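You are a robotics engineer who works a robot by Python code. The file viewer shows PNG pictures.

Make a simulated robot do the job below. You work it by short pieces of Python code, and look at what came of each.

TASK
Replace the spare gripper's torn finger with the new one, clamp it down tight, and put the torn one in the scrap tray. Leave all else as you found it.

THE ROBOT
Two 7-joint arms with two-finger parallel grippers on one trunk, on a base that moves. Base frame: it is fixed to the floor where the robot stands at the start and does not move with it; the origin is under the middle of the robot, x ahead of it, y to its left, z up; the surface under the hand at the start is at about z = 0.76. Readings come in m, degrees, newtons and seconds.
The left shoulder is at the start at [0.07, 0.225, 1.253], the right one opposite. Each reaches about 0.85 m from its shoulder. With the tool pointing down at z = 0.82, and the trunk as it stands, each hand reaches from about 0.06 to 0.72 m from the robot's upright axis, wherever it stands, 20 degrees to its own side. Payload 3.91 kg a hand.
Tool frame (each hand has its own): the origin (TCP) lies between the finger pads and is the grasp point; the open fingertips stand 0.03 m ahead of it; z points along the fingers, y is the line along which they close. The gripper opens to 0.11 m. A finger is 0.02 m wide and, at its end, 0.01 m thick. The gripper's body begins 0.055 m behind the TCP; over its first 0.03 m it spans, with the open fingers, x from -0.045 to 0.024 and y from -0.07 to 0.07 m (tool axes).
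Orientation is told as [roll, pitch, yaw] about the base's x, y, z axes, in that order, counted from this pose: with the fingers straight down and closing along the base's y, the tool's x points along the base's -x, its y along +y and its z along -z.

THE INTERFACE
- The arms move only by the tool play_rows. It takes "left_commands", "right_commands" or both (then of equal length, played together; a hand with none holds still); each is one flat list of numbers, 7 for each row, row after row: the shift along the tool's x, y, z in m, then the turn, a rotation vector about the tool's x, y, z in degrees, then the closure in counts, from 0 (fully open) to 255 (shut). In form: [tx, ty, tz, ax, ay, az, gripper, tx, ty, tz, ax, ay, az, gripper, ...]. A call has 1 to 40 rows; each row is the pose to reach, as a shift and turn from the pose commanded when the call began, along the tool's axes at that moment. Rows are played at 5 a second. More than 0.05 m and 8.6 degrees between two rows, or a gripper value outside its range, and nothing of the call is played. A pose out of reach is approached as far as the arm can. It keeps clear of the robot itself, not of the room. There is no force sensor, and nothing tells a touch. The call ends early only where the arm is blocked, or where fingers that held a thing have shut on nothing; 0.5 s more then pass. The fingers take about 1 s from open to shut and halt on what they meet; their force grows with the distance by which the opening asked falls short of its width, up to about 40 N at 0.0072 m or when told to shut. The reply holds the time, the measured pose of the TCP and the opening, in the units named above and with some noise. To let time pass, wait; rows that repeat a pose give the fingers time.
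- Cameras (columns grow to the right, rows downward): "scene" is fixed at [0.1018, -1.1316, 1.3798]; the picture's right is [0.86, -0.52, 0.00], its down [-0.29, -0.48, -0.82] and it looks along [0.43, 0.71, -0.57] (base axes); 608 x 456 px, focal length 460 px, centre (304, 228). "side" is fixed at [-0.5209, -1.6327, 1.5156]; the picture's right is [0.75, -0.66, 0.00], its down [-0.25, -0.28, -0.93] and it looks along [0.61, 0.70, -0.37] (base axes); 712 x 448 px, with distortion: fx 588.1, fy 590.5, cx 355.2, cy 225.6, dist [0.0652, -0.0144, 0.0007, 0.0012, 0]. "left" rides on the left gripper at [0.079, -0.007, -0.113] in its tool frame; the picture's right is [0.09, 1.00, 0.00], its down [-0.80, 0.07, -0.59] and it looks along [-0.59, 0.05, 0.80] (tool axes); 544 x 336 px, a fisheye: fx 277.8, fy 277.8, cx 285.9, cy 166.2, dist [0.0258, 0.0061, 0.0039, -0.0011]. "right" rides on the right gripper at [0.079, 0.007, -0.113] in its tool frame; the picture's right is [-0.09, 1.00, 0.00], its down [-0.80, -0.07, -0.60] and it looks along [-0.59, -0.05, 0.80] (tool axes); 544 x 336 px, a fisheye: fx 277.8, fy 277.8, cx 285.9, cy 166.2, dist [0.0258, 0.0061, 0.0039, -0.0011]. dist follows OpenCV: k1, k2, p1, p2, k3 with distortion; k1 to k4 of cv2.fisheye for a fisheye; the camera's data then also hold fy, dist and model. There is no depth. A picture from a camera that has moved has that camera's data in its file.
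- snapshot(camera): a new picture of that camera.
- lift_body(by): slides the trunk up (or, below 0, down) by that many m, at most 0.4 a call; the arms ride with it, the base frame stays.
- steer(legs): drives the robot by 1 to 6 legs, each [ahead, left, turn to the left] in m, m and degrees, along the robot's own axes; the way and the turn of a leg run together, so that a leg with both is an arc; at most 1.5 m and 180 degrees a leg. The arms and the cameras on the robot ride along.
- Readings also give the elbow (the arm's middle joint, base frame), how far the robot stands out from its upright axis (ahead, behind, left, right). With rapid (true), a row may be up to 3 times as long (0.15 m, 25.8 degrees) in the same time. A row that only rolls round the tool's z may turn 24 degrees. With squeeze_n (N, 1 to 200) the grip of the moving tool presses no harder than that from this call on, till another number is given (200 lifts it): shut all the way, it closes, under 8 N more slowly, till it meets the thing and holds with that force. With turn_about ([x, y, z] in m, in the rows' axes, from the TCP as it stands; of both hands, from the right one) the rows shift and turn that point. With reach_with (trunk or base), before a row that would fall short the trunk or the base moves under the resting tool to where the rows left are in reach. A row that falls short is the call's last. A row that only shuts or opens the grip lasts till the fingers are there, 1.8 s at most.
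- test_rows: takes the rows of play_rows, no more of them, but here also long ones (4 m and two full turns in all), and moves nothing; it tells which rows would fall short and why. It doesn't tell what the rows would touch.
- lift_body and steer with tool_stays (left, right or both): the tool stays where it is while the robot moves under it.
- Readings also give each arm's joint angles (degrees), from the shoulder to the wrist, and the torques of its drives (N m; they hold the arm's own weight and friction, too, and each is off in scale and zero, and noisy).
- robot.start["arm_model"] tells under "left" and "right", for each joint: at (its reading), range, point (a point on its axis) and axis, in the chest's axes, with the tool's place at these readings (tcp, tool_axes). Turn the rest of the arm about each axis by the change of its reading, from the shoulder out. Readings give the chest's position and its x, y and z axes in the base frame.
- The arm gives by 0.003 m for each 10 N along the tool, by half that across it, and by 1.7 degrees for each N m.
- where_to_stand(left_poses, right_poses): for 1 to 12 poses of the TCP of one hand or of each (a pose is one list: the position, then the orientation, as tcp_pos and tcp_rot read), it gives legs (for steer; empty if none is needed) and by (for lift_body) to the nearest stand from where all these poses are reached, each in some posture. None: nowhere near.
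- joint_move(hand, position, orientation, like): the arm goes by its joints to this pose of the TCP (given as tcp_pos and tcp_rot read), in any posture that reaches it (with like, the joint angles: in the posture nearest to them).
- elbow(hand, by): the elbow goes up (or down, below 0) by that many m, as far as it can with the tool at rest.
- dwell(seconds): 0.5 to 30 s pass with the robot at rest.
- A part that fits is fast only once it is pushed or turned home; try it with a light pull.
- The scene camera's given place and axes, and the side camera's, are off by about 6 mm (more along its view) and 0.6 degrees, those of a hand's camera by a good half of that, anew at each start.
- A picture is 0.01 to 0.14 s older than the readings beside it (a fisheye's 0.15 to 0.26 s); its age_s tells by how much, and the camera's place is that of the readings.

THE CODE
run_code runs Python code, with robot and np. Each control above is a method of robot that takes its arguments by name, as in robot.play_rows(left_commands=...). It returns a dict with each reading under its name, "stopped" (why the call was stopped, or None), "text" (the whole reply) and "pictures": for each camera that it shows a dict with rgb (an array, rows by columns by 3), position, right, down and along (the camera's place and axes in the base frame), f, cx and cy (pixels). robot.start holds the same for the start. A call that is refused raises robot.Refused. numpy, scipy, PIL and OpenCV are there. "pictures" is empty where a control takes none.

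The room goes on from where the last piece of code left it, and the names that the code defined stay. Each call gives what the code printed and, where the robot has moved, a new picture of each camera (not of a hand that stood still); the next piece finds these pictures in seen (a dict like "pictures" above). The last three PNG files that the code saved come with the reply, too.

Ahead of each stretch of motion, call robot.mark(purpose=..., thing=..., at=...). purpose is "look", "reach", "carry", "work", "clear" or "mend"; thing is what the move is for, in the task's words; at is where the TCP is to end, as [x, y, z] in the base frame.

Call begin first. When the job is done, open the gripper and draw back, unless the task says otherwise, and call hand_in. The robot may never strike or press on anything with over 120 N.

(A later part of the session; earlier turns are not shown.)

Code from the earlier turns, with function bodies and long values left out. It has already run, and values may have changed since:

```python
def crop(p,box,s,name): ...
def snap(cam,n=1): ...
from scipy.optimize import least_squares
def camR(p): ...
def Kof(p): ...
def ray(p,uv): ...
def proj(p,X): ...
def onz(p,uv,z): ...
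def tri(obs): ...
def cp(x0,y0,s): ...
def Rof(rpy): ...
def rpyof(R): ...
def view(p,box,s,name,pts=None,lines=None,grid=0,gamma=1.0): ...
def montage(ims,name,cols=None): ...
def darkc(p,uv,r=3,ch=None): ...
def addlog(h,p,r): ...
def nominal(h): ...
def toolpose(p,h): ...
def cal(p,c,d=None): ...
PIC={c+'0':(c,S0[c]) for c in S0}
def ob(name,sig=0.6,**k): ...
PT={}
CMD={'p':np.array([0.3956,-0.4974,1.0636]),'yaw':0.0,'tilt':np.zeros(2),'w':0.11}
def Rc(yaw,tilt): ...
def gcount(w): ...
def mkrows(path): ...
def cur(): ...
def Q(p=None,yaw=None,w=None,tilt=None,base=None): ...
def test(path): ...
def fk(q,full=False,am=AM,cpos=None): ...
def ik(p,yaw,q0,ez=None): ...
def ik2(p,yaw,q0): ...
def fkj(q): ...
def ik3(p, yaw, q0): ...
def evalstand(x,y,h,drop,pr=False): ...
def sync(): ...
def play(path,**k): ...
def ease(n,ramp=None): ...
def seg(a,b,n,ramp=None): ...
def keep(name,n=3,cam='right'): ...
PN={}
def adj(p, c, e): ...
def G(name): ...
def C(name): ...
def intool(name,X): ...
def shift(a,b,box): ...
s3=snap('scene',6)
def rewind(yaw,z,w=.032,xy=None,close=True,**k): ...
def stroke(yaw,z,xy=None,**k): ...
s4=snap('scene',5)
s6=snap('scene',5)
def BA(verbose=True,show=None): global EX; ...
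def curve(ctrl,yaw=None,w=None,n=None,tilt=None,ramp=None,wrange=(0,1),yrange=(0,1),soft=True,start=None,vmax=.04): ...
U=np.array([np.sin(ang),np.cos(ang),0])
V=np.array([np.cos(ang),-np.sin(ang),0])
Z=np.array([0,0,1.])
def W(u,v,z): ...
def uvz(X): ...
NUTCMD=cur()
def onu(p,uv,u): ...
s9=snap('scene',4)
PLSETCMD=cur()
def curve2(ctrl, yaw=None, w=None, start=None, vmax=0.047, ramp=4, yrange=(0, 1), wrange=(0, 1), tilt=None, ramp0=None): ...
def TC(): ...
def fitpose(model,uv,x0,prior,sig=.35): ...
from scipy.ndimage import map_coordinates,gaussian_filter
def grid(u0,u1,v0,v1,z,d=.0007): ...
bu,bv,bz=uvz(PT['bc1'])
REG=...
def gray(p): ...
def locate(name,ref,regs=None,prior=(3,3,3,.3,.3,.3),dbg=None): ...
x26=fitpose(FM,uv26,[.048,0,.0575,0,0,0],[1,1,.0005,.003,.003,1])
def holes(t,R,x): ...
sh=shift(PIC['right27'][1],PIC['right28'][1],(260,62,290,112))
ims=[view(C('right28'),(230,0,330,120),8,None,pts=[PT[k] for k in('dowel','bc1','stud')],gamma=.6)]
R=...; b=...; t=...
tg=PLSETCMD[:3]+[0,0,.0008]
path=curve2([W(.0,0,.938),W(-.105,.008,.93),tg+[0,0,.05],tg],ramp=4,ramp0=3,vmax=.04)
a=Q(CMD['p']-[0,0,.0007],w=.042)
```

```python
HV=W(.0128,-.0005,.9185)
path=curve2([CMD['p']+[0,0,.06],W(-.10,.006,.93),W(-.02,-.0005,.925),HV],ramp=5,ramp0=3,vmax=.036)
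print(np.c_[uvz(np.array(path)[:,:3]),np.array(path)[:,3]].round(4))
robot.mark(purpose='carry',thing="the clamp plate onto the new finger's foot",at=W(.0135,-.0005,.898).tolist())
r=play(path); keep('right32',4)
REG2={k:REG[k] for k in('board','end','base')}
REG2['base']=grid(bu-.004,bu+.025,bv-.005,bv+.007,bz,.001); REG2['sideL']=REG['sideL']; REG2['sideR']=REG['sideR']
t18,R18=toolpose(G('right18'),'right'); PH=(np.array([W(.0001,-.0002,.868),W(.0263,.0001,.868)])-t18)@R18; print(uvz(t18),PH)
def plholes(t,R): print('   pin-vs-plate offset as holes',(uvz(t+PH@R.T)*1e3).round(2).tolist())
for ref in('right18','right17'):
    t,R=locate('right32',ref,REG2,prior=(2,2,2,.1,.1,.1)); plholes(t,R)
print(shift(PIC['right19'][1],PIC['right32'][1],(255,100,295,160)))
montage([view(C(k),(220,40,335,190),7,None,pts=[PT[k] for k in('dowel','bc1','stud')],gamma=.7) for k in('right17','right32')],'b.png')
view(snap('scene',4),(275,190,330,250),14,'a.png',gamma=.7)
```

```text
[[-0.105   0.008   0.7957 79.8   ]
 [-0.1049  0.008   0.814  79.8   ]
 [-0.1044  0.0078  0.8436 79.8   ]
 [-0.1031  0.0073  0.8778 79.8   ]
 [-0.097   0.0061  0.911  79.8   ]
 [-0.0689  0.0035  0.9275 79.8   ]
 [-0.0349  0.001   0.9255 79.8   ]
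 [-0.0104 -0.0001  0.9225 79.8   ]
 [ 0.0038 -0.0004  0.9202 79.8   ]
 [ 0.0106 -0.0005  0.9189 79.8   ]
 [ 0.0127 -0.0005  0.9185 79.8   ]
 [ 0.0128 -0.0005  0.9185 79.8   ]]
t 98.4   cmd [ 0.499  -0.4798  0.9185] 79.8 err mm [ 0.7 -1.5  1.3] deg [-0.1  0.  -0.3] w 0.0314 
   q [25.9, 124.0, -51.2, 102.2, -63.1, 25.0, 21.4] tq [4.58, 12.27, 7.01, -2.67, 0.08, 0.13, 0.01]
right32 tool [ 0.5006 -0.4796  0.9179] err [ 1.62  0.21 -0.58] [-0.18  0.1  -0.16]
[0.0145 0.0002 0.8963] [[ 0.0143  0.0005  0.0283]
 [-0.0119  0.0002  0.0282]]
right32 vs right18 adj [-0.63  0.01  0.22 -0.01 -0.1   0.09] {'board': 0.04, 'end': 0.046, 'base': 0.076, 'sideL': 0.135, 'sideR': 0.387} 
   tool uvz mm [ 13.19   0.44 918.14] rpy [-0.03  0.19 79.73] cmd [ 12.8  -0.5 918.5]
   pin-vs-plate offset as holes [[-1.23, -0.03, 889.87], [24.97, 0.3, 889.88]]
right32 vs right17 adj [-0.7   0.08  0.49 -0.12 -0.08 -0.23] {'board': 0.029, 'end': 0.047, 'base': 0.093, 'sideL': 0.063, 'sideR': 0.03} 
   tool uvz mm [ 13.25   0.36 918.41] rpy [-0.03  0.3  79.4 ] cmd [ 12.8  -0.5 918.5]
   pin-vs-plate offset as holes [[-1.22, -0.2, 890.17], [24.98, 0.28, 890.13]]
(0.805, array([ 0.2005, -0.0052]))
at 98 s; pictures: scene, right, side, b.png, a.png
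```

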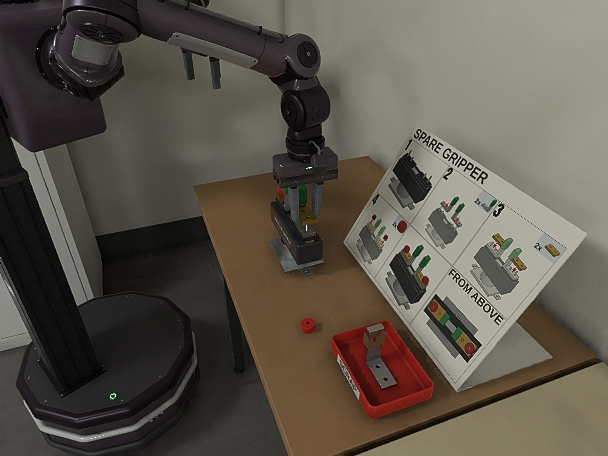

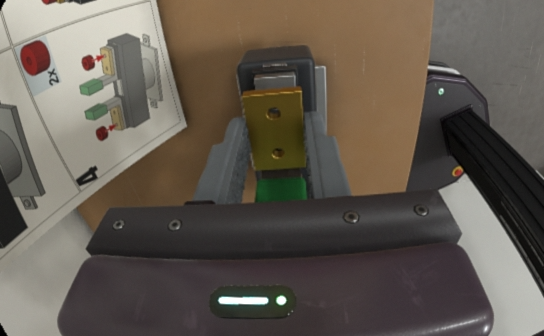

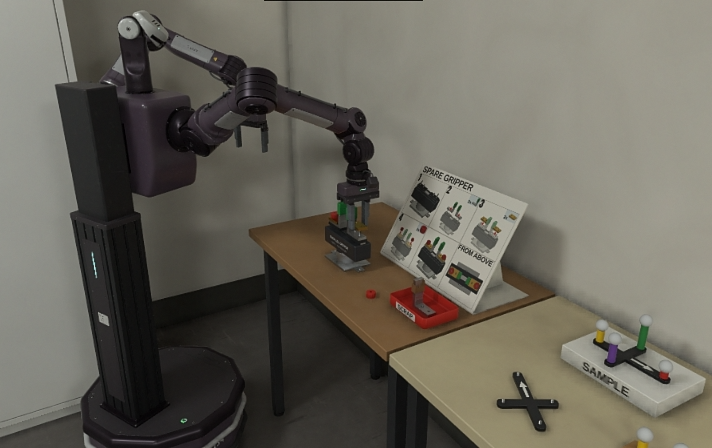

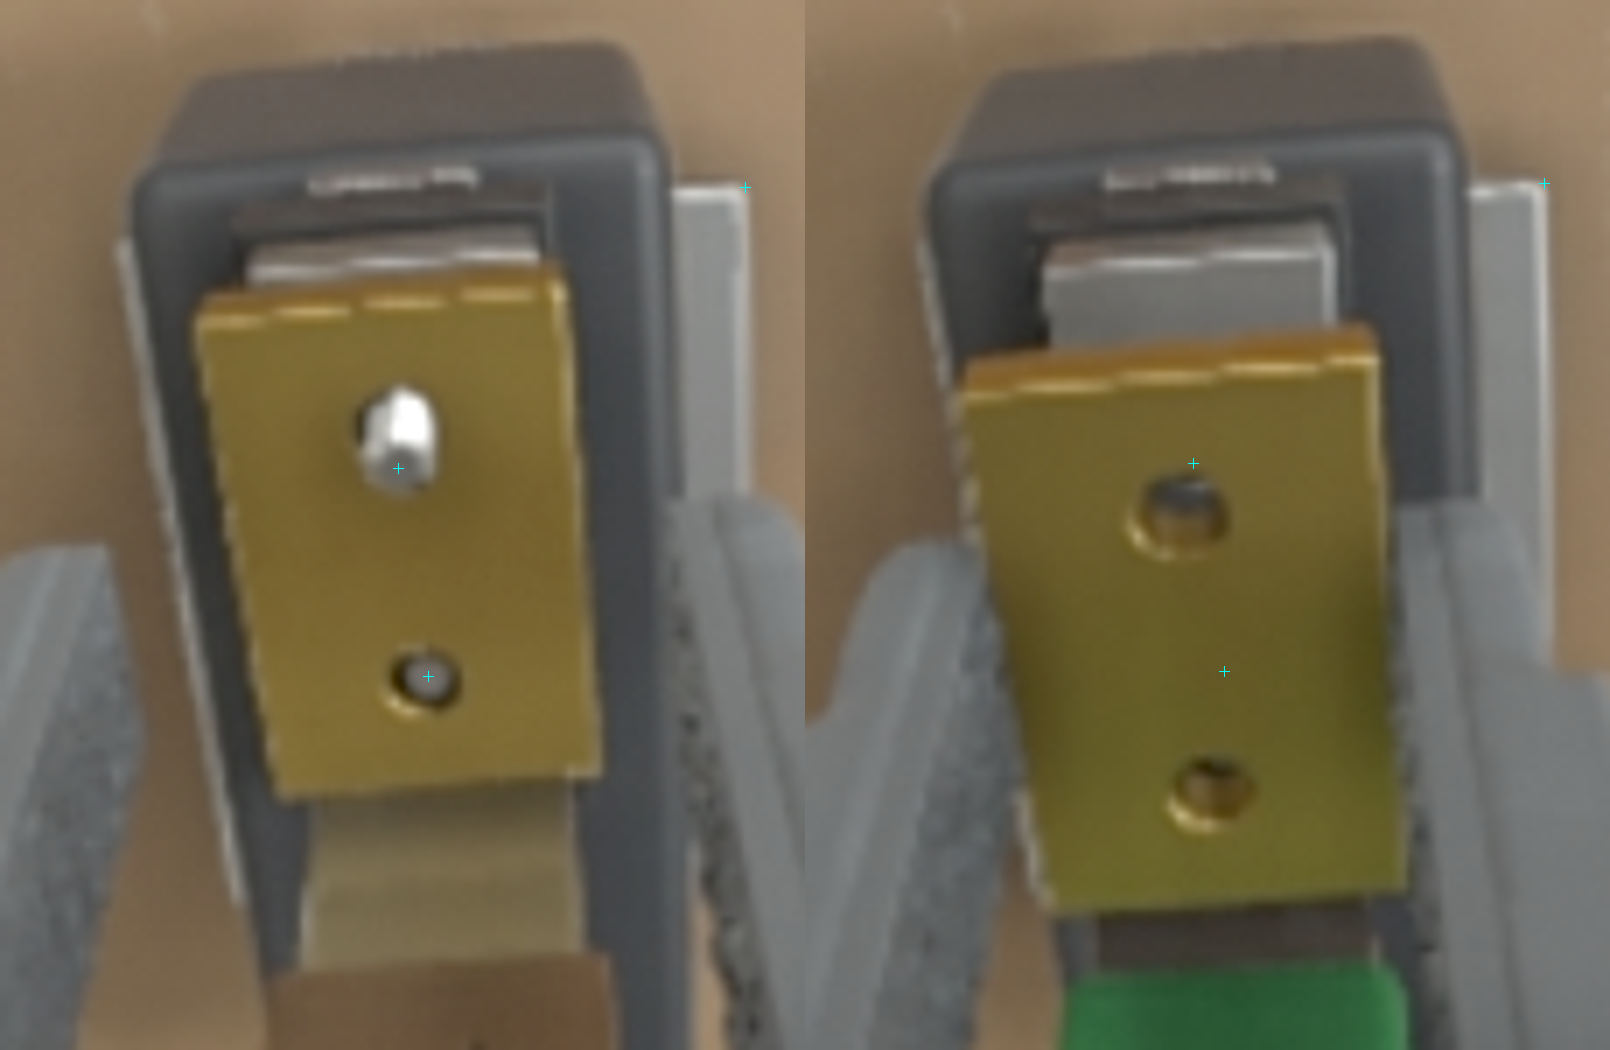

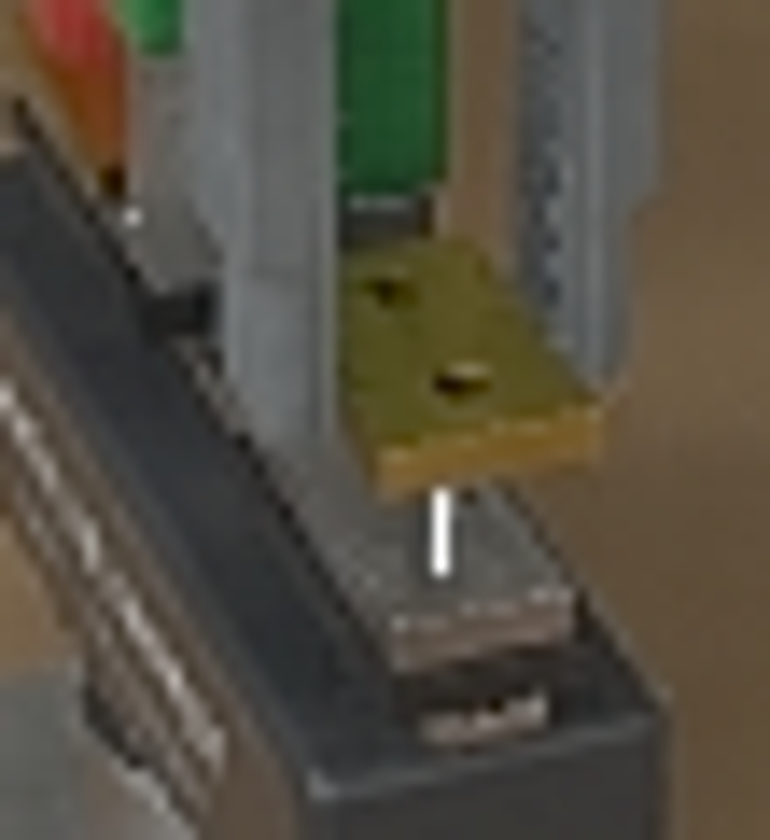

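```python
a=cur(); b=Q(CMD['p']+.0009*U-.0002*V); b[2]=.908
path=[a+(b-a)*s for s in(.12,.38,.7,.92,.99,1)]
for q in path: q[:2]=b[:2]
r=play(path); keep('right33',3)
REG3={k:REG2[k] for k in('board','end','base')}
t,R=locate('right33','right18',REG3,prior=(2,2,2,.1,.1,.1)); plholes(t,R)
sh=shift(PIC['right32'][1],PIC['right33'][1],(262,140,295,172)); sh2=shift(PIC['right32'][1],PIC['right33'][1],(255,90,295,102)); print('plate shift in hand',sh,sh2)
ims=[view(C('right33'),(220,40,335,190),7,None,pts=[PT[k] for k in('dowel','bc1','stud')],gamma=.7)]
if t[2]<.9095 and np.abs(sh[1]).max()<.6 and abs(sh2[1][1])<.6:
    a=cur(); b=Q(); b[2]=.8965
    r=play([a+(b-a)*s for s in(.12,.38,.7,.92,1)]); keep('right34',3)
    t,R=locate('right34','right18',REG3,prior=(2,2,2,.1,.1,.1)); plholes(t,R)
    ims.append(view(C('right34'),(220,40,335,190),7,None,pts=[PT[k] for k in('dowel','bc1','stud')],gamma=.7))
montage(ims,'a.png')
montage([view(q,(280,205,330,250),14,None,gamma=.7) for q in (s9,snap('scene',4))],'b.png')
```

```text
t 99.7   cmd [ 0.4989 -0.4789  0.908 ] 79.8 err mm [-0.3 -0.6  0.2] deg [-0.1  0.  -0.3] w 0.0314 
   q [26.0, 123.1, -52.3, 102.5, -62.0, 23.8, 22.0] tq [4.88, 13.47, 6.83, -2.69, -0.08, 0.15, -0.02]
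right33 tool [ 0.4999 -0.4776  0.9078] err [ 0.93  1.27 -0.18] [-0.18  0.1  -0.21]
right33 vs right18 adj [ 0.59 -0.34 -0.62 -0.12  0.02  0.04] {'board': 0.018, 'end': 0.023, 'base': 0.035} 
   tool uvz mm [ 14.88   0.62 907.21] rpy [ 0.06  0.32 79.64] cmd [ 13.7  -0.7 908. ]
   pin-vs-plate offset as holes [[0.4, 0.08, 878.97], [26.6, 0.45, 878.92]]
plate shift in hand (0.905, array([0.0065, 0.3201])) (0.992, array([0.1729, 0.0777]))
t 101.0   cmd [ 0.4989 -0.4789  0.8965] 79.8 err mm [-0.4  0.4  1.1] deg [-0.1  0.  -0.3] w 0.0314 
   q [25.9, 122.1, -53.5, 102.4, -60.8, 22.7, 22.2] tq [5.01, 12.33, 7.15, -1.8, 0.11, 0.18, 0.08]
right34 tool [ 0.4996 -0.4786  0.8968] err [0.67 0.26 0.29] [-0.14  0.08 -0.21]
right34 vs right18 adj [ 0.66 -0.    0.47 -0.06  0.02  0.02] {'board': 0.006, 'end': 0.003, 'base': 0.004} 
   tool uvz mm [ 14.19   0.56 897.26] rpy [ 0.06  0.21 79.62] cmd [ 13.7  -0.7 896.5]
   pin-vs-plate offset as holes [[-0.24, 0.02, 868.99], [25.96, 0.4, 868.99]]
at 101 s; pictures: scene, right, side, a.png, b.png
```

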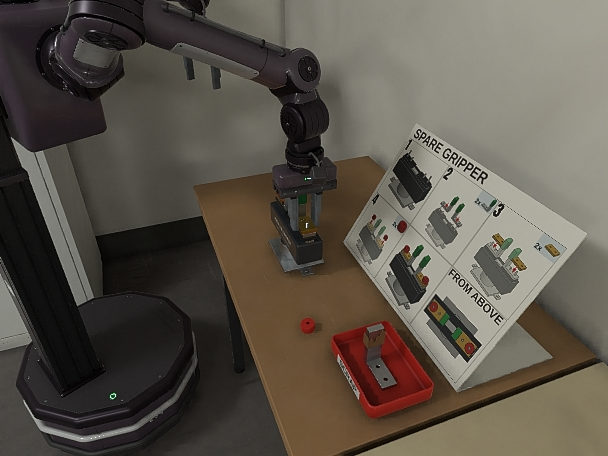

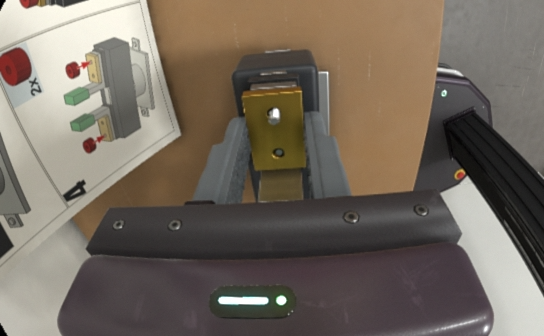

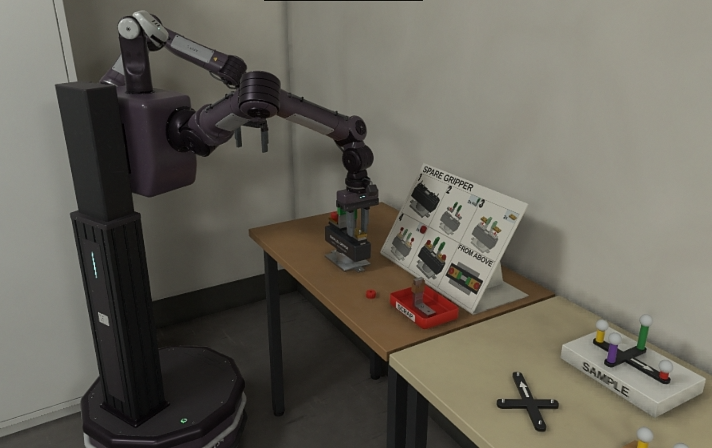

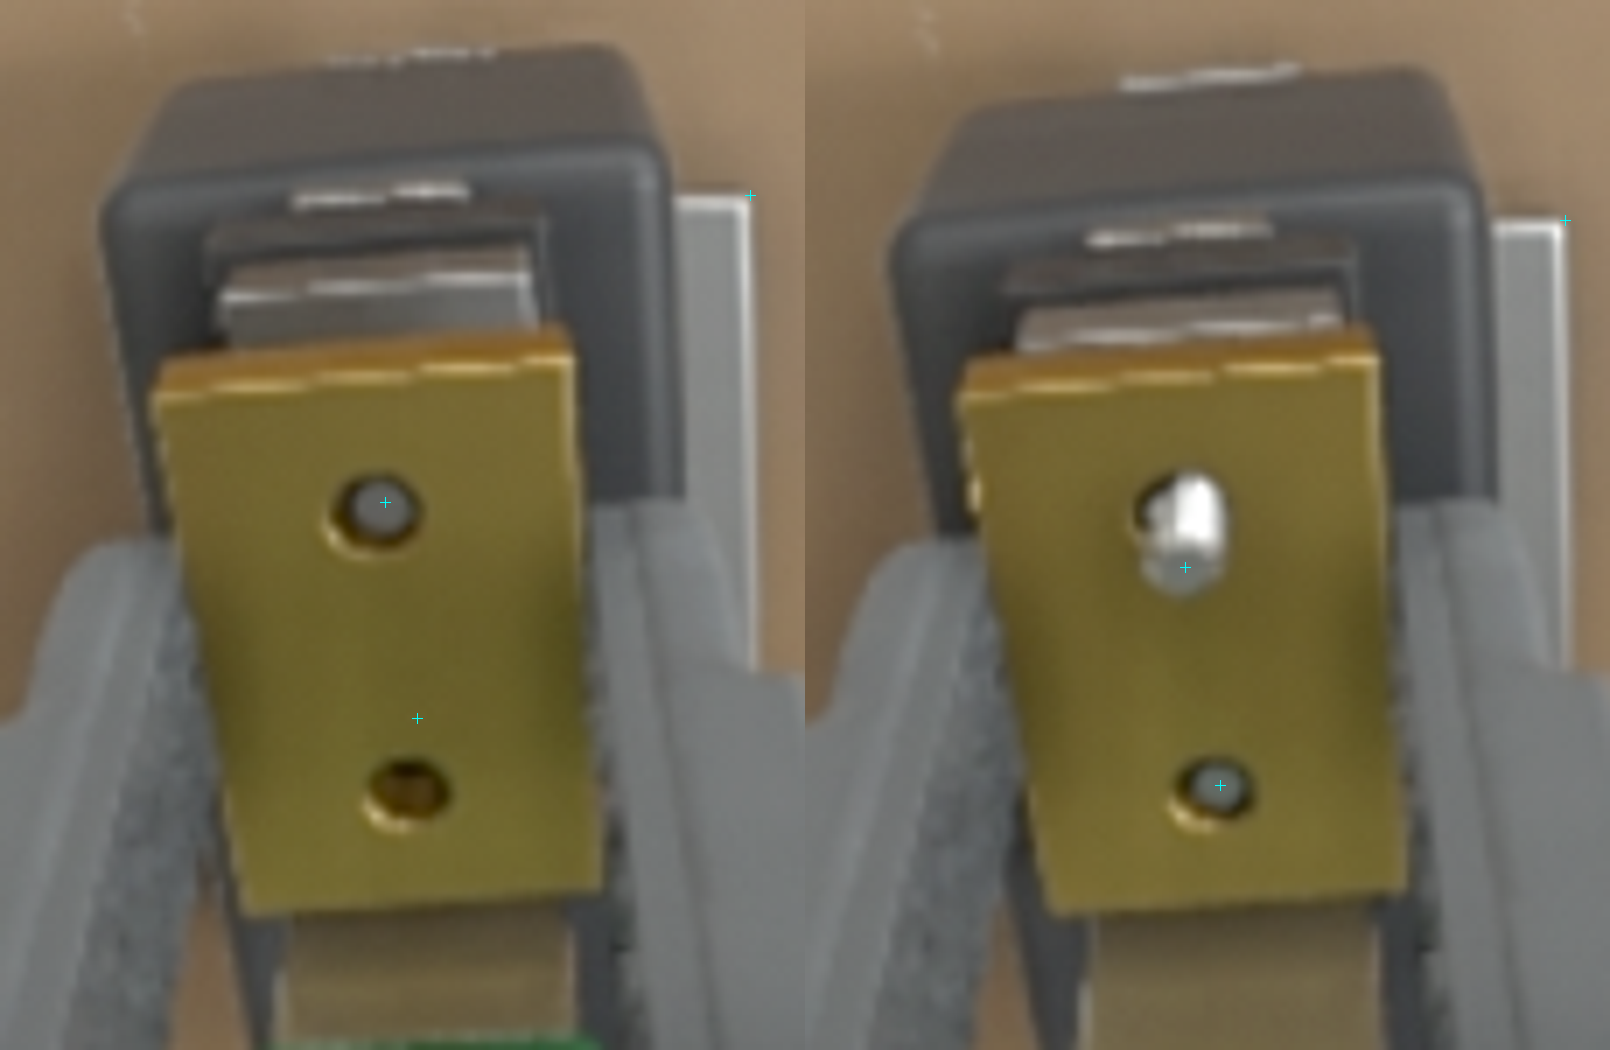

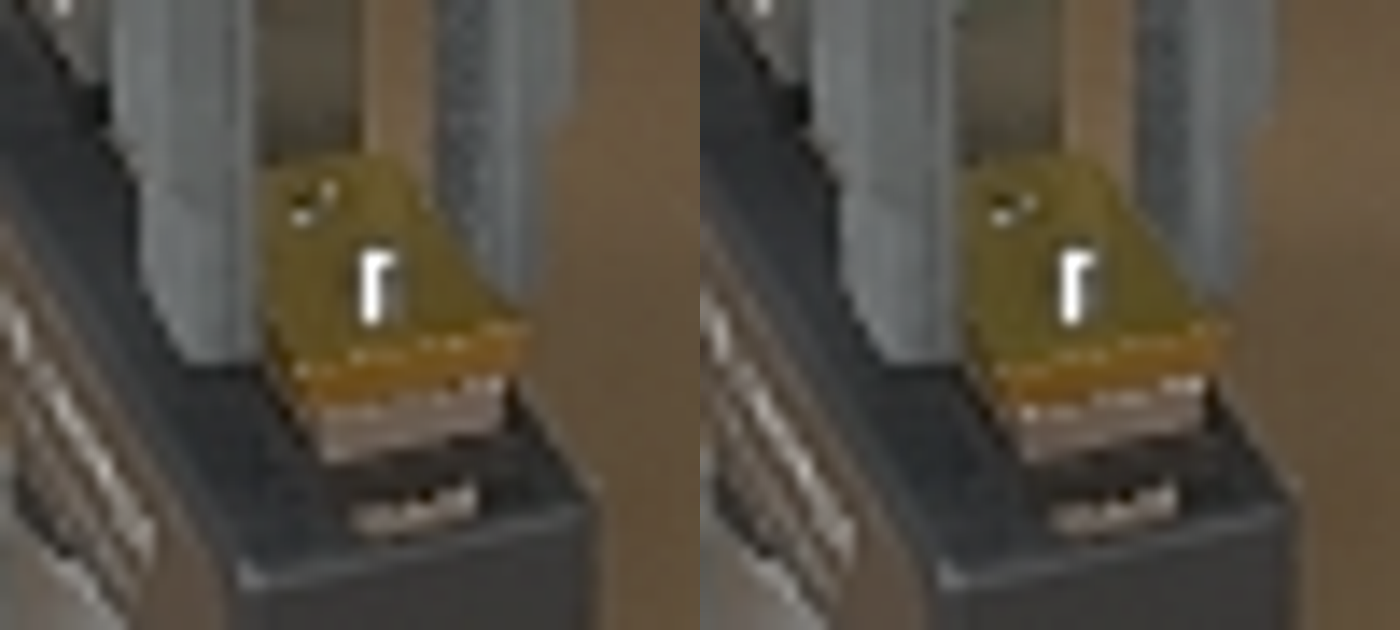

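```python
robot.mark(purpose='clear',thing="the clamp plate",at=CMD['p'].tolist())
r=play([Q(w=.045)])
tg=NUTCMD[:3]+[0,0,-.001]
path=curve2([W(.005,-.001,.93),W(-.10,-.04,.93),tg+[0,0,.06],tg],yaw=170,ramp=5,ramp0=3,vmax=.04,yrange=(.1,.95))
print(np.c_[uvz(np.array(path)[:,:3]),np.array(path)[:,3]].round(4))
robot.mark(purpose='reach',thing="the clamp nut",at=tg.tolist())
r=play(path); keep('right35',3)
def nuthole(k,uv=(275.5,140)):
    a=PIC[k][1]['rgb'][...,0].astype(float); yy,xx=np.mgrid[:a.shape[0],:a.shape[1]]; u,v=uv
    for i in range(5):
        d=np.hypot(xx-u,(yy-v)*1.1); hi=np.percentile(a[(d>8)&(d<10)],15); lo=np.percentile(a[d<8],25)
        w=np.clip((hi*.9+lo*.1-a)/(.8*(hi-lo)),0,1)*(d<8.5); u,v=(w*xx).sum()/w.sum(),(w*yy).sum()/w.sum()
    return np.array([u,v]).round(2)
for k in('right4','right7','right9','right11','right13','right15','right16','right35'): print(k,nuthole(k))
montage([view(C(k),(240,95,315,170),6,None,gamma=.6) for k in('right15','right16','right35')],'b.png',3)
```

```text
t 101.7   cmd [ 0.4989 -0.4789  0.8965] 79.8 err mm [0.1 0.1 0.9] deg [-0.1  0.1 -0.3] w 0.0454 
   q [25.7, 122.0, -53.4, 102.1, -60.9, 22.8, 22.1] tq [4.25, 12.21, 7.43, -2.43, -0.02, 0.1, 0.07]
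[[  0.0123  -0.0008   0.9009  79.8   ]
 [  0.0064  -0.0021   0.9115  79.8   ]
 [ -0.0089  -0.0068   0.9231  81.1667]
 [ -0.0298  -0.014    0.9289  85.2667]
 [ -0.0513  -0.0219   0.9299  92.1   ]
 [ -0.0727  -0.0298   0.9273 100.3   ]
 [ -0.093   -0.0372   0.9198 108.5   ]
 [ -0.1106  -0.0434   0.9064 116.7   ]
 [ -0.1236  -0.0479   0.8882 124.9   ]
 [ -0.133   -0.051    0.8674 133.1   ]
 [ -0.1394  -0.0531   0.8455 141.3   ]
 [ -0.1432  -0.0544   0.8229 149.5   ]
 [ -0.1446  -0.0549   0.8063 157.7   ]
 [ -0.1449  -0.055    0.7966 164.5333]
 [ -0.145   -0.055    0.792  168.6333]
 [ -0.145   -0.055    0.7906 170.    ]
 [ -0.145   -0.055    0.7905 170.    ]]
t 105.4   cmd [ 0.4174 -0.6255  0.7905] 170.0 err mm [-1.9  0.5  0.7] deg [-0.1  0.  -0.1] w 0.0454 
   q [8.0, 115.1, -77.2, 80.2, -23.6, 33.6, -73.2] tq [1.61, 17.21, 3.36, -3.85, -0.02, 0.1, 0.15]
right35 tool [ 0.4184 -0.6245  0.7912] err [0.99 0.97 0.73] [-0.14 -0.09  0.03]
right4 [274.2  139.33]
right7 [274.78 140.38]
right9 [274.88 140.86]
right11 [275.23 140.3 ]
right13 [275.08 140.87]
right15 [275.52 140.66]
right16 [275.62 138.47]
right35 [277.34 138.49]
at 105 s; pictures: scene, right, side, b.png
```

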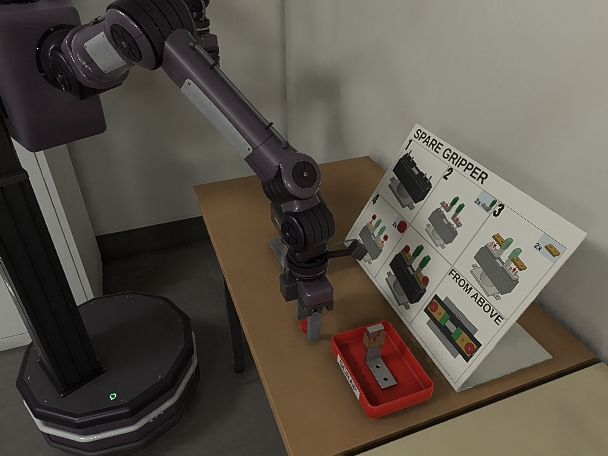

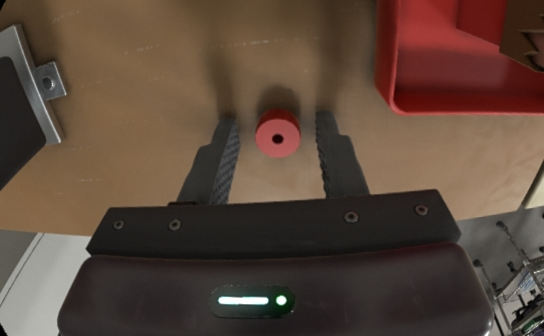

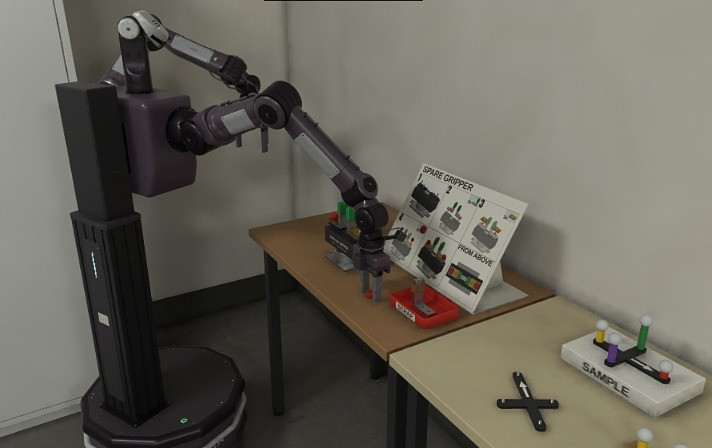

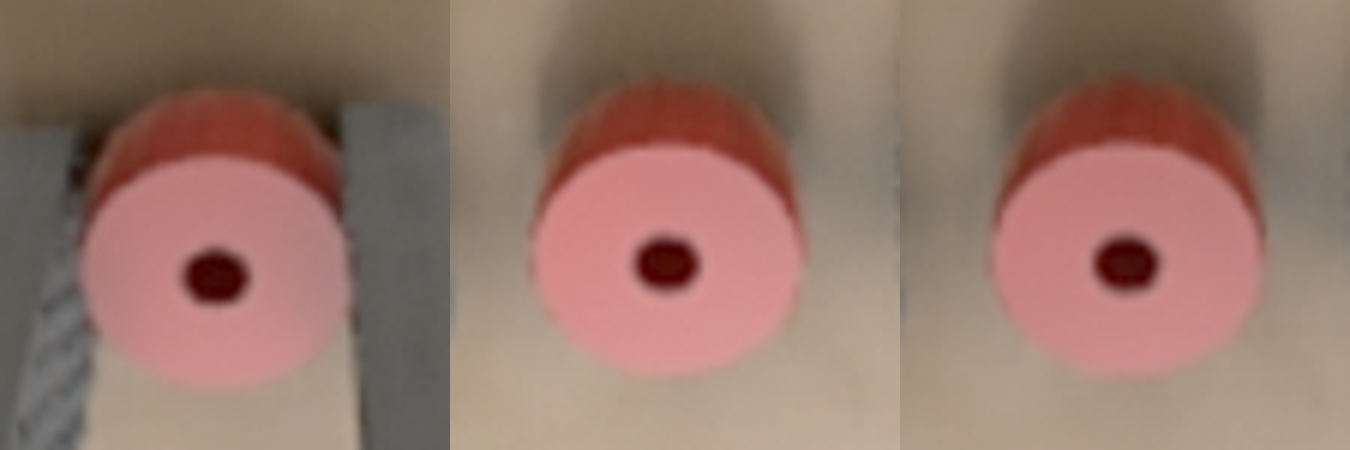

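```python
a=Q(CMD['p']+Rc(CMD['yaw'],CMD['tilt'])@np.array([.0005,.0008,0]),w=.038)
r=play([a,Q(w=0,base=a)]); keep('right36',3); print(nuthole('right36'))
if .023<r['right_gripper_width']<.026:
    HV=W(-.0005,-.0003,.920)
    path=curve2([CMD['p']+[0,0,.06],W(-.12,-.05,.935),W(-.005,-.002,.945),HV],yaw=270,ramp=6,ramp0=3,vmax=.04,yrange=(.0,.88))
    print(np.c_[uvz(np.array(path)[:,:3]),np.array(path)[:,3]].round(4))
    rr=test(path)
    if 'every' in rr['text']:
        robot.mark(purpose='carry',thing="the clamp nut onto the stud",at=W(0,0,.909).tolist())
        r=play(path); keep('right37',4); print(nuthole('right37'))
        montage([view(C(k),(200,0,420,180),3.6,None,pts=[PT[k] for k in('dowel','bc1','stud','boardBL','bline')],gamma=.6) for k in('right12','right37')],'b.png')
        PIC['scene37']=('scene',snap('scene',5))
        montage([view(q,(285,195,329,244),14,None,gamma=.7) for q in (s6,PIC['scene37'][1])],'a.png')
```

```text
t 106.6   cmd [ 0.4177 -0.6263  0.7905] 170.0 err mm [-2.2 -1.2  0.4] deg [ 0.   0.1 -0.1] w 0.0242 
   q [7.7, 114.7, -77.0, 79.5, -23.8, 34.0, -73.4] tq [1.55, 17.27, 3.0, -3.97, 0.05, 0.17, 0.05]
right36 tool [ 0.4171 -0.6246  0.7903] err [-0.68  1.77 -0.24] [-0.05  0.21 -0.15]
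[275.64 141.51]
[[ -0.1458  -0.0545   0.7953 171.3889]
 [ -0.1455  -0.0544   0.8082 175.5556]
 [ -0.1443  -0.0542   0.8291 182.5   ]
 [ -0.1416  -0.0538   0.8531 190.8333]
 [ -0.1372  -0.053    0.8768 199.1667]
 [ -0.1303  -0.0517   0.8999 207.5   ]
 [ -0.1169  -0.0475   0.9193 215.8333]
 [ -0.0976  -0.0403   0.9318 224.1667]
 [ -0.0761  -0.0316   0.9382 232.5   ]
 [ -0.0539  -0.0224   0.9406 240.8333]
 [ -0.0316  -0.0131   0.9402 249.1667]
 [ -0.015   -0.0062   0.9363 257.5   ]
 [ -0.0055  -0.0023   0.93   264.4444]
 [ -0.0017  -0.0008   0.9243 268.6111]
 [ -0.0007  -0.0004   0.9211 270.    ]
 [ -0.0005  -0.0003   0.92   270.    ]
 [ -0.0005  -0.0003   0.92   270.    ]]
every row is in reach
t 110.2   cmd [ 0.4968 -0.4929  0.92  ] 270.0 err mm [0.9 0.8 1.5] deg [-0.4 -0.1 -0.3] w 0.0242 
   q [-4.4, 142.3, -55.5, 105.2, -21.0, 37.8, -150.4] tq [6.58, 13.29, 2.9, -4.11, 0.09, 0.05, 0.17]
right37 tool [ 0.4991 -0.493   0.9197] err [ 2.24 -0.03 -0.33] [-0.2  -0.11 -0.27]
[275.58 141.47]
at 110 s; pictures: scene, right, side, b.png, a.png
```

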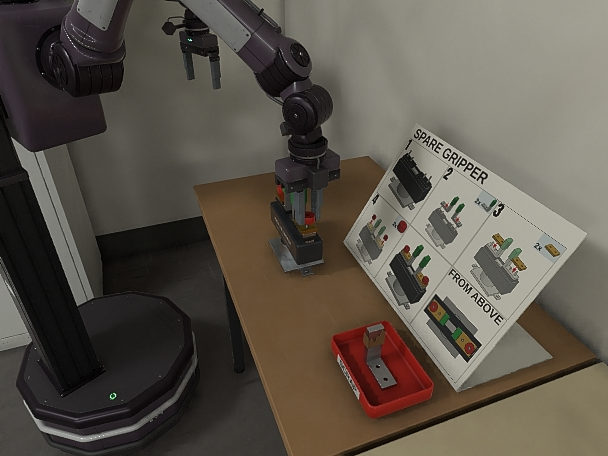

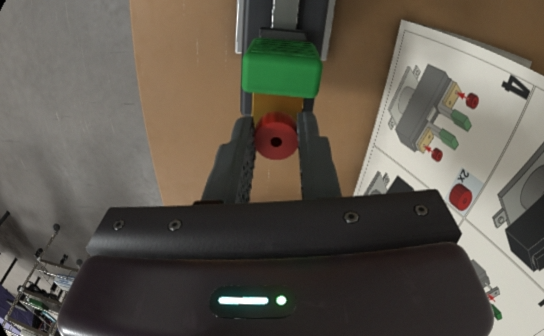

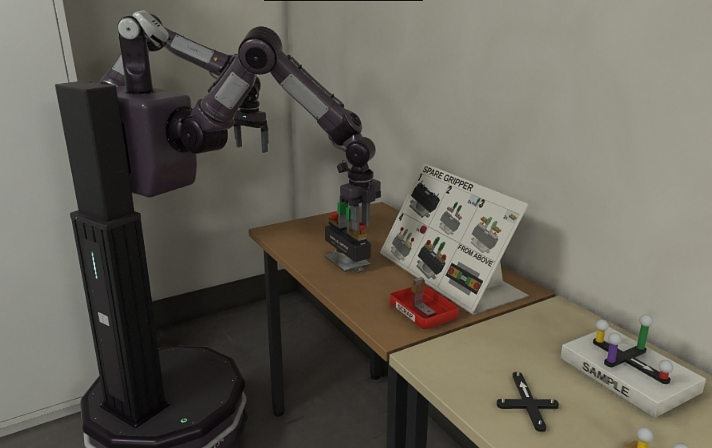

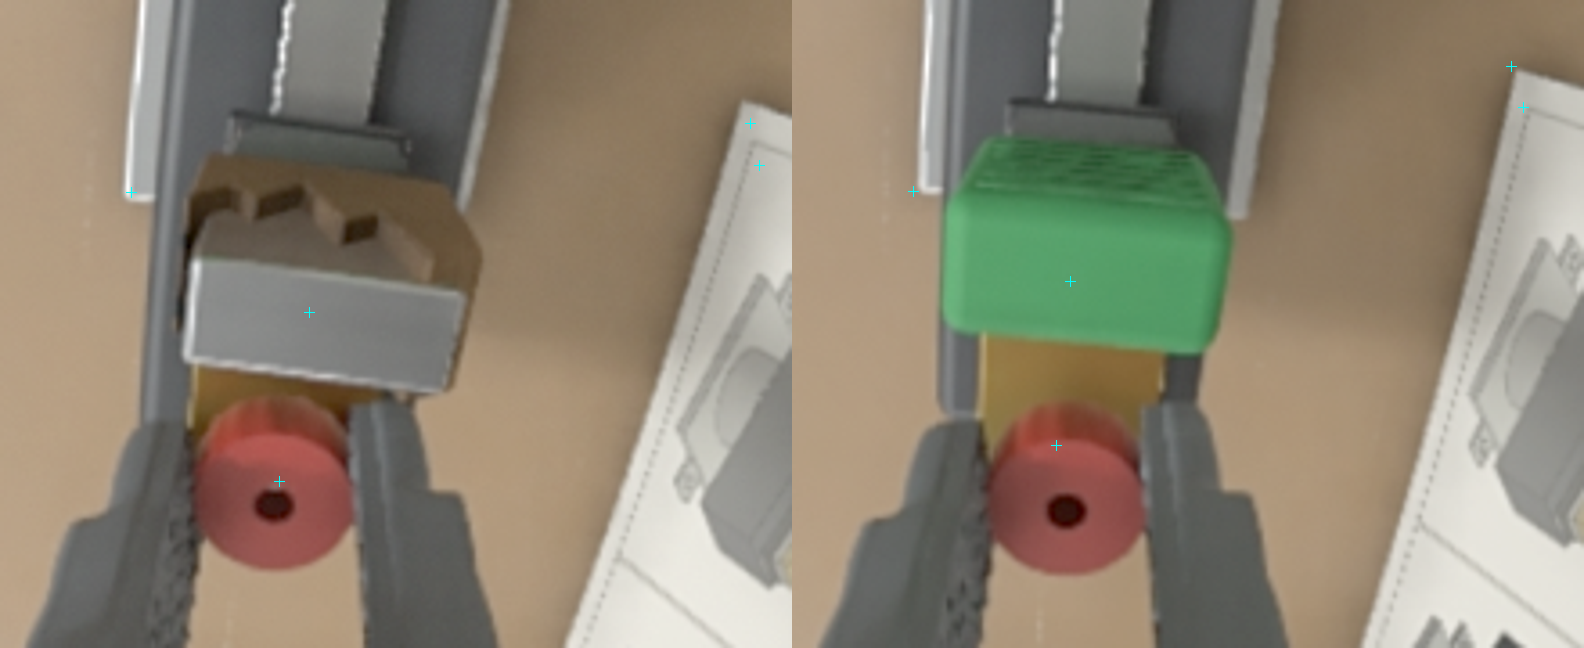

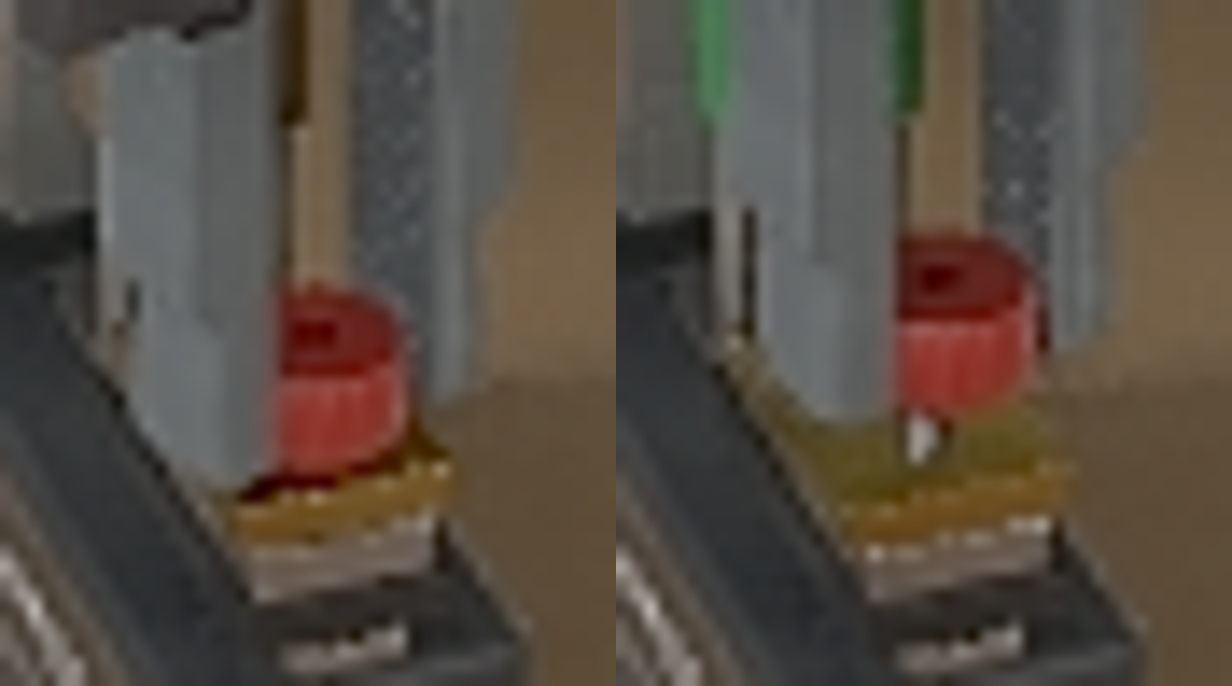

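```python
c=cp(200,0,3.6)
def pnp(name,obs,prior):
    un=np.array([1e-3]*3+[np.pi/180]*3)
    f=lambda e:np.r_[np.concatenate([(proj(cal(adj(PIC[name][1],'right',e*un),'right'),X)-uv)/s for X,uv,s in obs]),e/np.array(prior)]
    s=least_squares(f,np.zeros(6)); PN[name]=s.x*un; print(name,s.x.round(2),s.fun.round(1))
pnp('right12',[(PT['bc1'],c(124,200),.7),(PT['boardBL'],c(742,98),.7),(PT['nut']+[0,0,.0037],nuthole('right12'),.2)],[1,1,1,.12,.12,4])
REG4={'board':REG['board'],'end':np.r_[grid(.052,.075,-.03,.03,.8465)],'base':grid(bu-.004,bu+.04,bv-.005,bv+.004,bz,.001)}
def nutin(k,t,R,z=.0155):
    X=onz(TC(),nuthole(k),z); print('   nut in tool',(X*1e3).round(2),'nut bottom uvz',(uvz(t+R@(X+[0,0,.0144]))*1e3).round(2))
t,R=toolpose(G('right12'),'right'); nutin('right12',t,R)
t,R=locate('right37','right12',REG4,prior=(2,2,2,.1,.1,.2)); nutin('right37',t,R)
print(shift(s6,PIC['scene37'][1],(305,213,315,226)))
```

```text
right12 [ 0.93 -0.33  0.15  0.   -0.02 -2.99] [ 0.2 -0.1  0.  -0.   0.1  0.   0.9 -0.3  0.1  0.  -0.2 -0.7]
   nut in tool [ 0.75  0.09 15.5 ] nut bottom uvz [  1.53  -0.01 879.98]
right37 vs right12 adj [-0.82  0.42  0.59  0.1   0.3  -0.33] {'board': 0.006, 'end': 0.071, 'base': 0.031} 
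   tool uvz mm [  0.14   1.03 920.26] rpy [ -0.19  -0.11 -90.6 ] cmd [ -0.5  -0.3 920. ]
   nut in tool [-0.25  0.02 15.5 ] nut bottom uvz [ -0.18   1.01 890.36]
Traceback (most recent call last):
  File "code56", line 13, in <module>
    print(shift(s6,PIC['scene37'][1],(305,213,315,226)))
          ~~~~~^^^^^^^^^^^^^^^^^^^^^^^^^^^^^^^^^^^^^^^^
  File "code24", line 7, in shift
    cc,W=cv2.findTransformECC(A[box[1]:box[3],box[0]:box[2]].copy(),B,W,cv2.MOTION_TRANSLATION,(3,100,1e-6),None,1)
         ~~~~~~~~~~~~~~~~~~~~^^^^^^^^^^^^^^^^^^^^^^^^^^^^^^^^^^^^^^^^^^^^^^^^^^^^^^^^^^^^^^^^^^^^^^^^^^^^^^^^^^^^^^
cv2.error: OpenCV(4.12.0) /io/opencv/modules/video/src/ecc.cpp:589: error: (-7:Iterations do not converge) The algorithm stopped before its convergence. The correlation is going to be minimized. Images may be uncorrelated or non-overlapped in function 'findTransformECC'
at 110 s; pictures: none, as the robot has not moved
```

```python
def match(pa,pb,box,g):
    A=pa['rgb'].astype(float);B=pb['rgb'].astype(float); A=gaussian_filter(A,(.6,.6,0));B=gaussian_filter(B,(.6,.6,0))
    yy,xx=np.mgrid[box[1]:box[3],box[0]:box[2]]
    fe=lambda I:np.clip((I[...,0]-1.35*I[...,1])/(I[...,0]+20),0,1)
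    a_=fe(A)[yy,xx]; Bf=fe(B)
    s=least_squares(lambda d:(map_coordinates(Bf,[yy+d[1]-20,xx+d[0]-20],order=3)-a_).ravel(),np.array(g)+20,diff_step=1e-3); return s.x-20,s.cost
X12=PT['nut']+[0,0,.0037]
d,cst=match(s6,PIC['scene37'][1],(306,212,317,228),(1,-4)); print(d,cst)
uvs=proj(C('scene37'),X12)+d
X,res=tri([(C('scene37'),uvs),(C('right37'),nuthole('right37'))]); print(uvz(X)*1e3,res,intool('right37',X)*1e3,uvz(X12)*1e3)
montage([view(C(k),(245,105,305,170),8,None,gamma=.6) for k in('right12','right15','right36')],'b.png',3)
def nutw(k):
    I=PIC[k][1]['rgb'].astype(float); m=np.clip(((I[...,0]-I[...,1])/(I[...,0]+10)-.25)/.1,0,1)[105:170,250:302]; return m.sum()
print([(k,round(nutw(k))) for k in('right15','right16','right35','right36')])
```

```text
[ 0.7563 -3.9973] 0.18438050643710577
[ -1.5456   0.9598 902.4368] [array([ 0.1, -0. ]), array([-0.2, -0.1])] [-1.6177 -0.2949 17.8241] [  0.2855   0.0366 892.4063]
[('right15', 1922), ('right16', 1883), ('right35', 1908), ('right36', 1881)]
at 110 s; pictures: b.png
```

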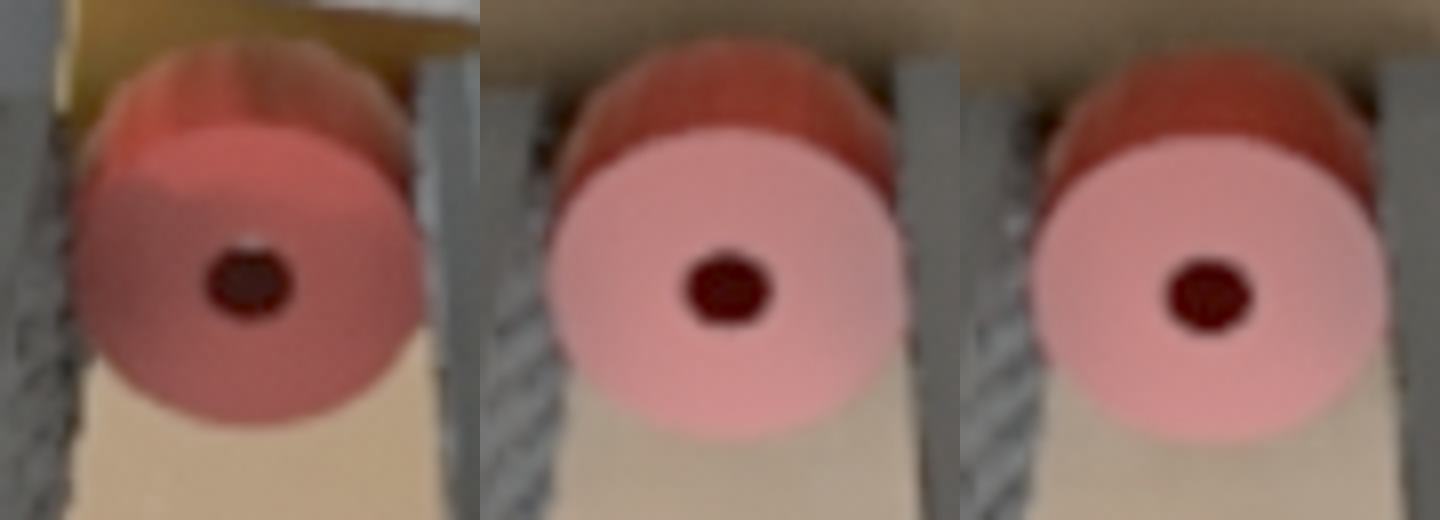

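```python
a=cur(); b=Q(CMD['p']+.0015*U-.0011*V); b[2]=.911
path=[a+(b-a)*s for s in(.06,.2,.42,.68,.9,.99,1)]
for q in path: q[:2]=b[:2]
r=play(path); keep('right38',3)
t,R=locate('right38','right12',REG4,prior=(2,2,2,.1,.1,.2)); nutin('right38',t,R,.0178); print(nuthole('right38'))
PIC['scene38']=('scene',snap('scene',5))
d,cst=match(s6,PIC['scene38'][1],(306,212,317,228),(0,-1)); print(d,cst)
montage([view(q,(285,195,329,244),14,None,gamma=.7) for q in (s6,PIC['scene38'][1])],'a.png')
```

```text
t 111.7   cmd [ 0.496  -0.4913  0.911 ] 270.0 err mm [-2.1 -0.2  1.3] deg [-0.1 -0.1 -0.3] w 0.0242 
   q [-4.6, 141.3, -55.6, 105.4, -20.6, 36.6, -150.4] tq [6.18, 13.32, 2.05, -4.52, -0.22, -0.12, 0.02]
right38 tool [ 0.4965 -0.4902  0.9119] err [0.53 1.02 0.89] [-0.15 -0.14 -0.32]
right38 vs right12 adj [ 0.59 -1.08 -0.52  0.02 -0.02 -0.18] {'board': 0.003, 'end': 0.048, 'base': 0.048} 
   tool uvz mm [  1.14  -0.28 911.36] rpy [  0.16  -0.13 -90.5 ] cmd [  1.   -1.4 911. ]
   nut in tool [-1.67 -0.17 17.8 ] nut bottom uvz [ -0.59  -0.06 879.17]
[275.63 141.48]
[ 0.0469 -0.3852] 0.06419885743712793
at 112 s; pictures: scene, right, side, a.png
```

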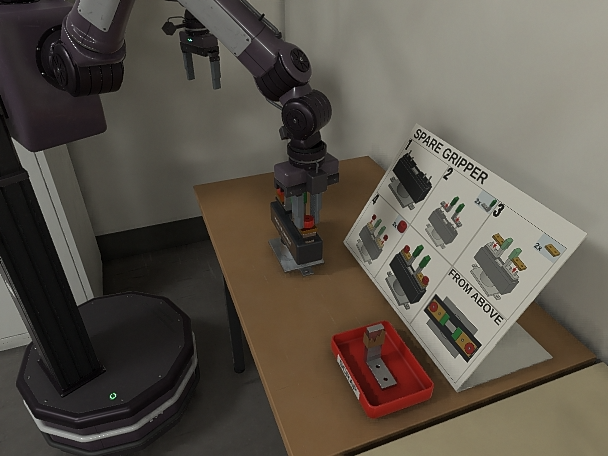

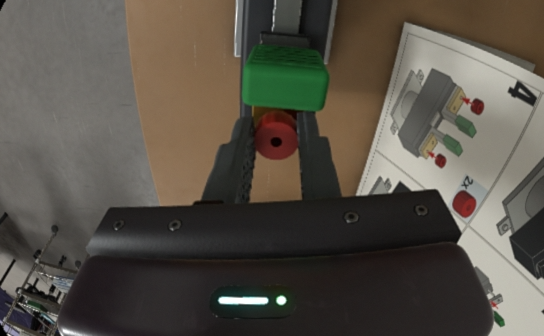

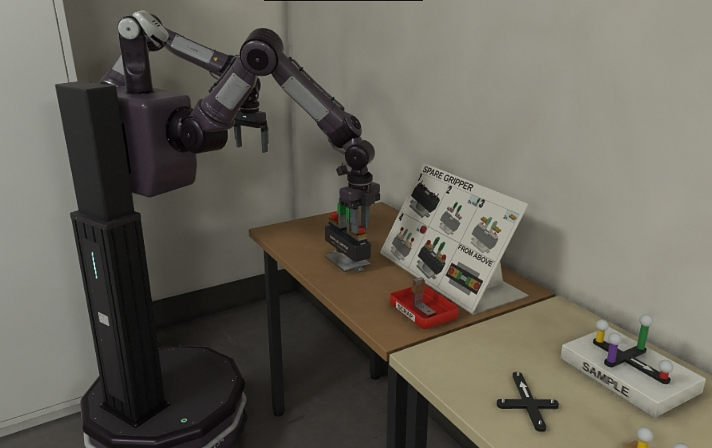

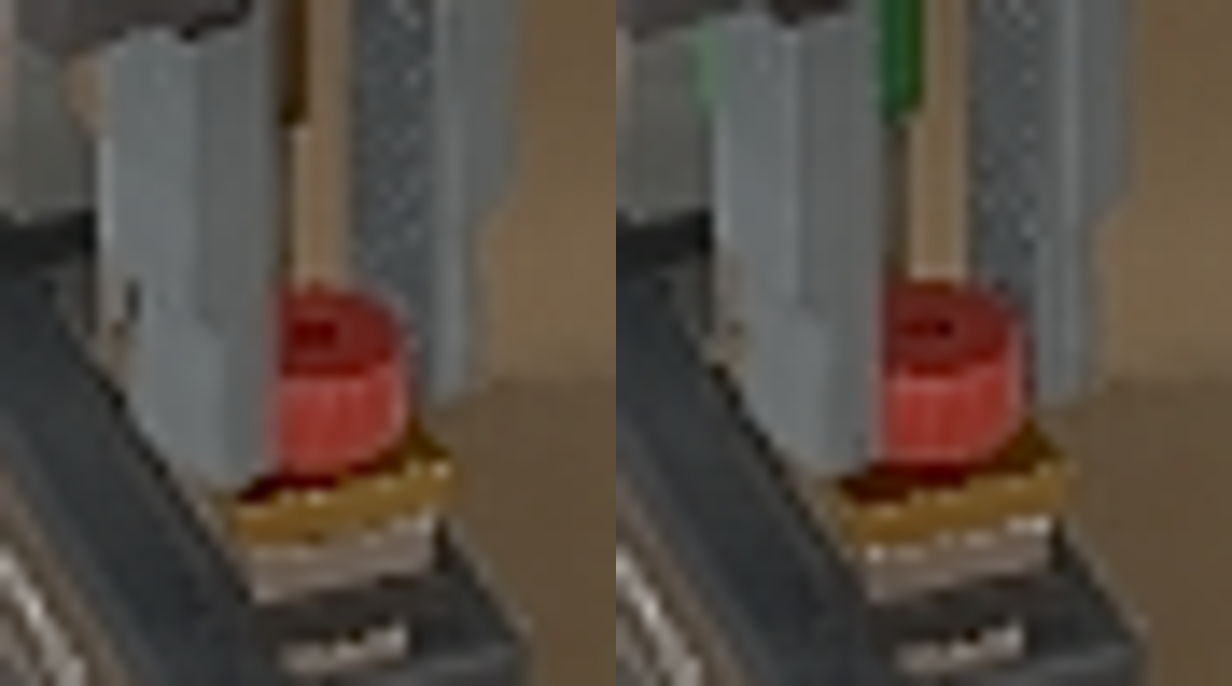

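```python
NC=W(-.0001,-.0009,0)
def screw(yaw,z0,z1,ecc=0,n=None,**k):
    a=cur(); n=n or int(np.ceil(abs(yaw-a[3])/23.5))+2; path=[]
    for s in ease(n,2):
        y=a[3]+(yaw-a[3])*s; path.append(Q(NC+Rof([0,0,y])[:,0]*ecc+Z*(z0+(z1-z0)*s),y))
    return play(path,**k)
def rise(name):
    PIC[name]=('scene',snap('scene',5)); out=[]
    for ref,z in((s6,3.7),(s4,1.83),(s3,.9)):
        d,c=match(ref,PIC[name][1],(309,212,317,229),(0,0)); out.append((round(z-d[1]/.426,2),round(d[0],2),round(c,2)))
    print('nut rise mm',out)
robot.mark(purpose='work',thing="the clamp nut (screw down)",at=W(0,0,.904).tolist())
r=screw(-65,.9088,.9075,.0012); ON=335; keep('right39',2); print(nuthole('right39')); rise('scene39')
montage([view(q,(285,195,329,244),14,None,gamma=.7) for q in (PIC['scene38'][1],PIC['scene39'][1])],'a.png')
montage([view(C(k),(200,40,400,190),4,None,gamma=.7) for k in('right13','right39')],'b.png')
```

```text
t 115.5   cmd [ 0.4958 -0.4914  0.9075] -65.0 err mm [ 0.3 -0.1  2.5] deg [ 0.  -0.1 -0.3] w 0.0242 
   q [41.3, 117.4, -58.2, 98.3, -73.5, 18.0, 159.8] tq [1.88, 9.16, 6.2, -0.63, -0.37, 0.16, 0.09]
right39 tool [ 0.497  -0.4918  0.9089] err [ 1.19 -0.4   1.39] [-0.01 -0.17 -0.39]
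[275.27 141.62]
nut rise mm [(np.float64(3.06), np.float64(-0.02), np.float64(0.02)), (np.float64(3.03), np.float64(-0.02), np.float64(0.03)), (np.float64(3.22), np.float64(0.06), np.float64(0.05))]
at 115 s; pictures: scene, right, side, a.png, b.png
```

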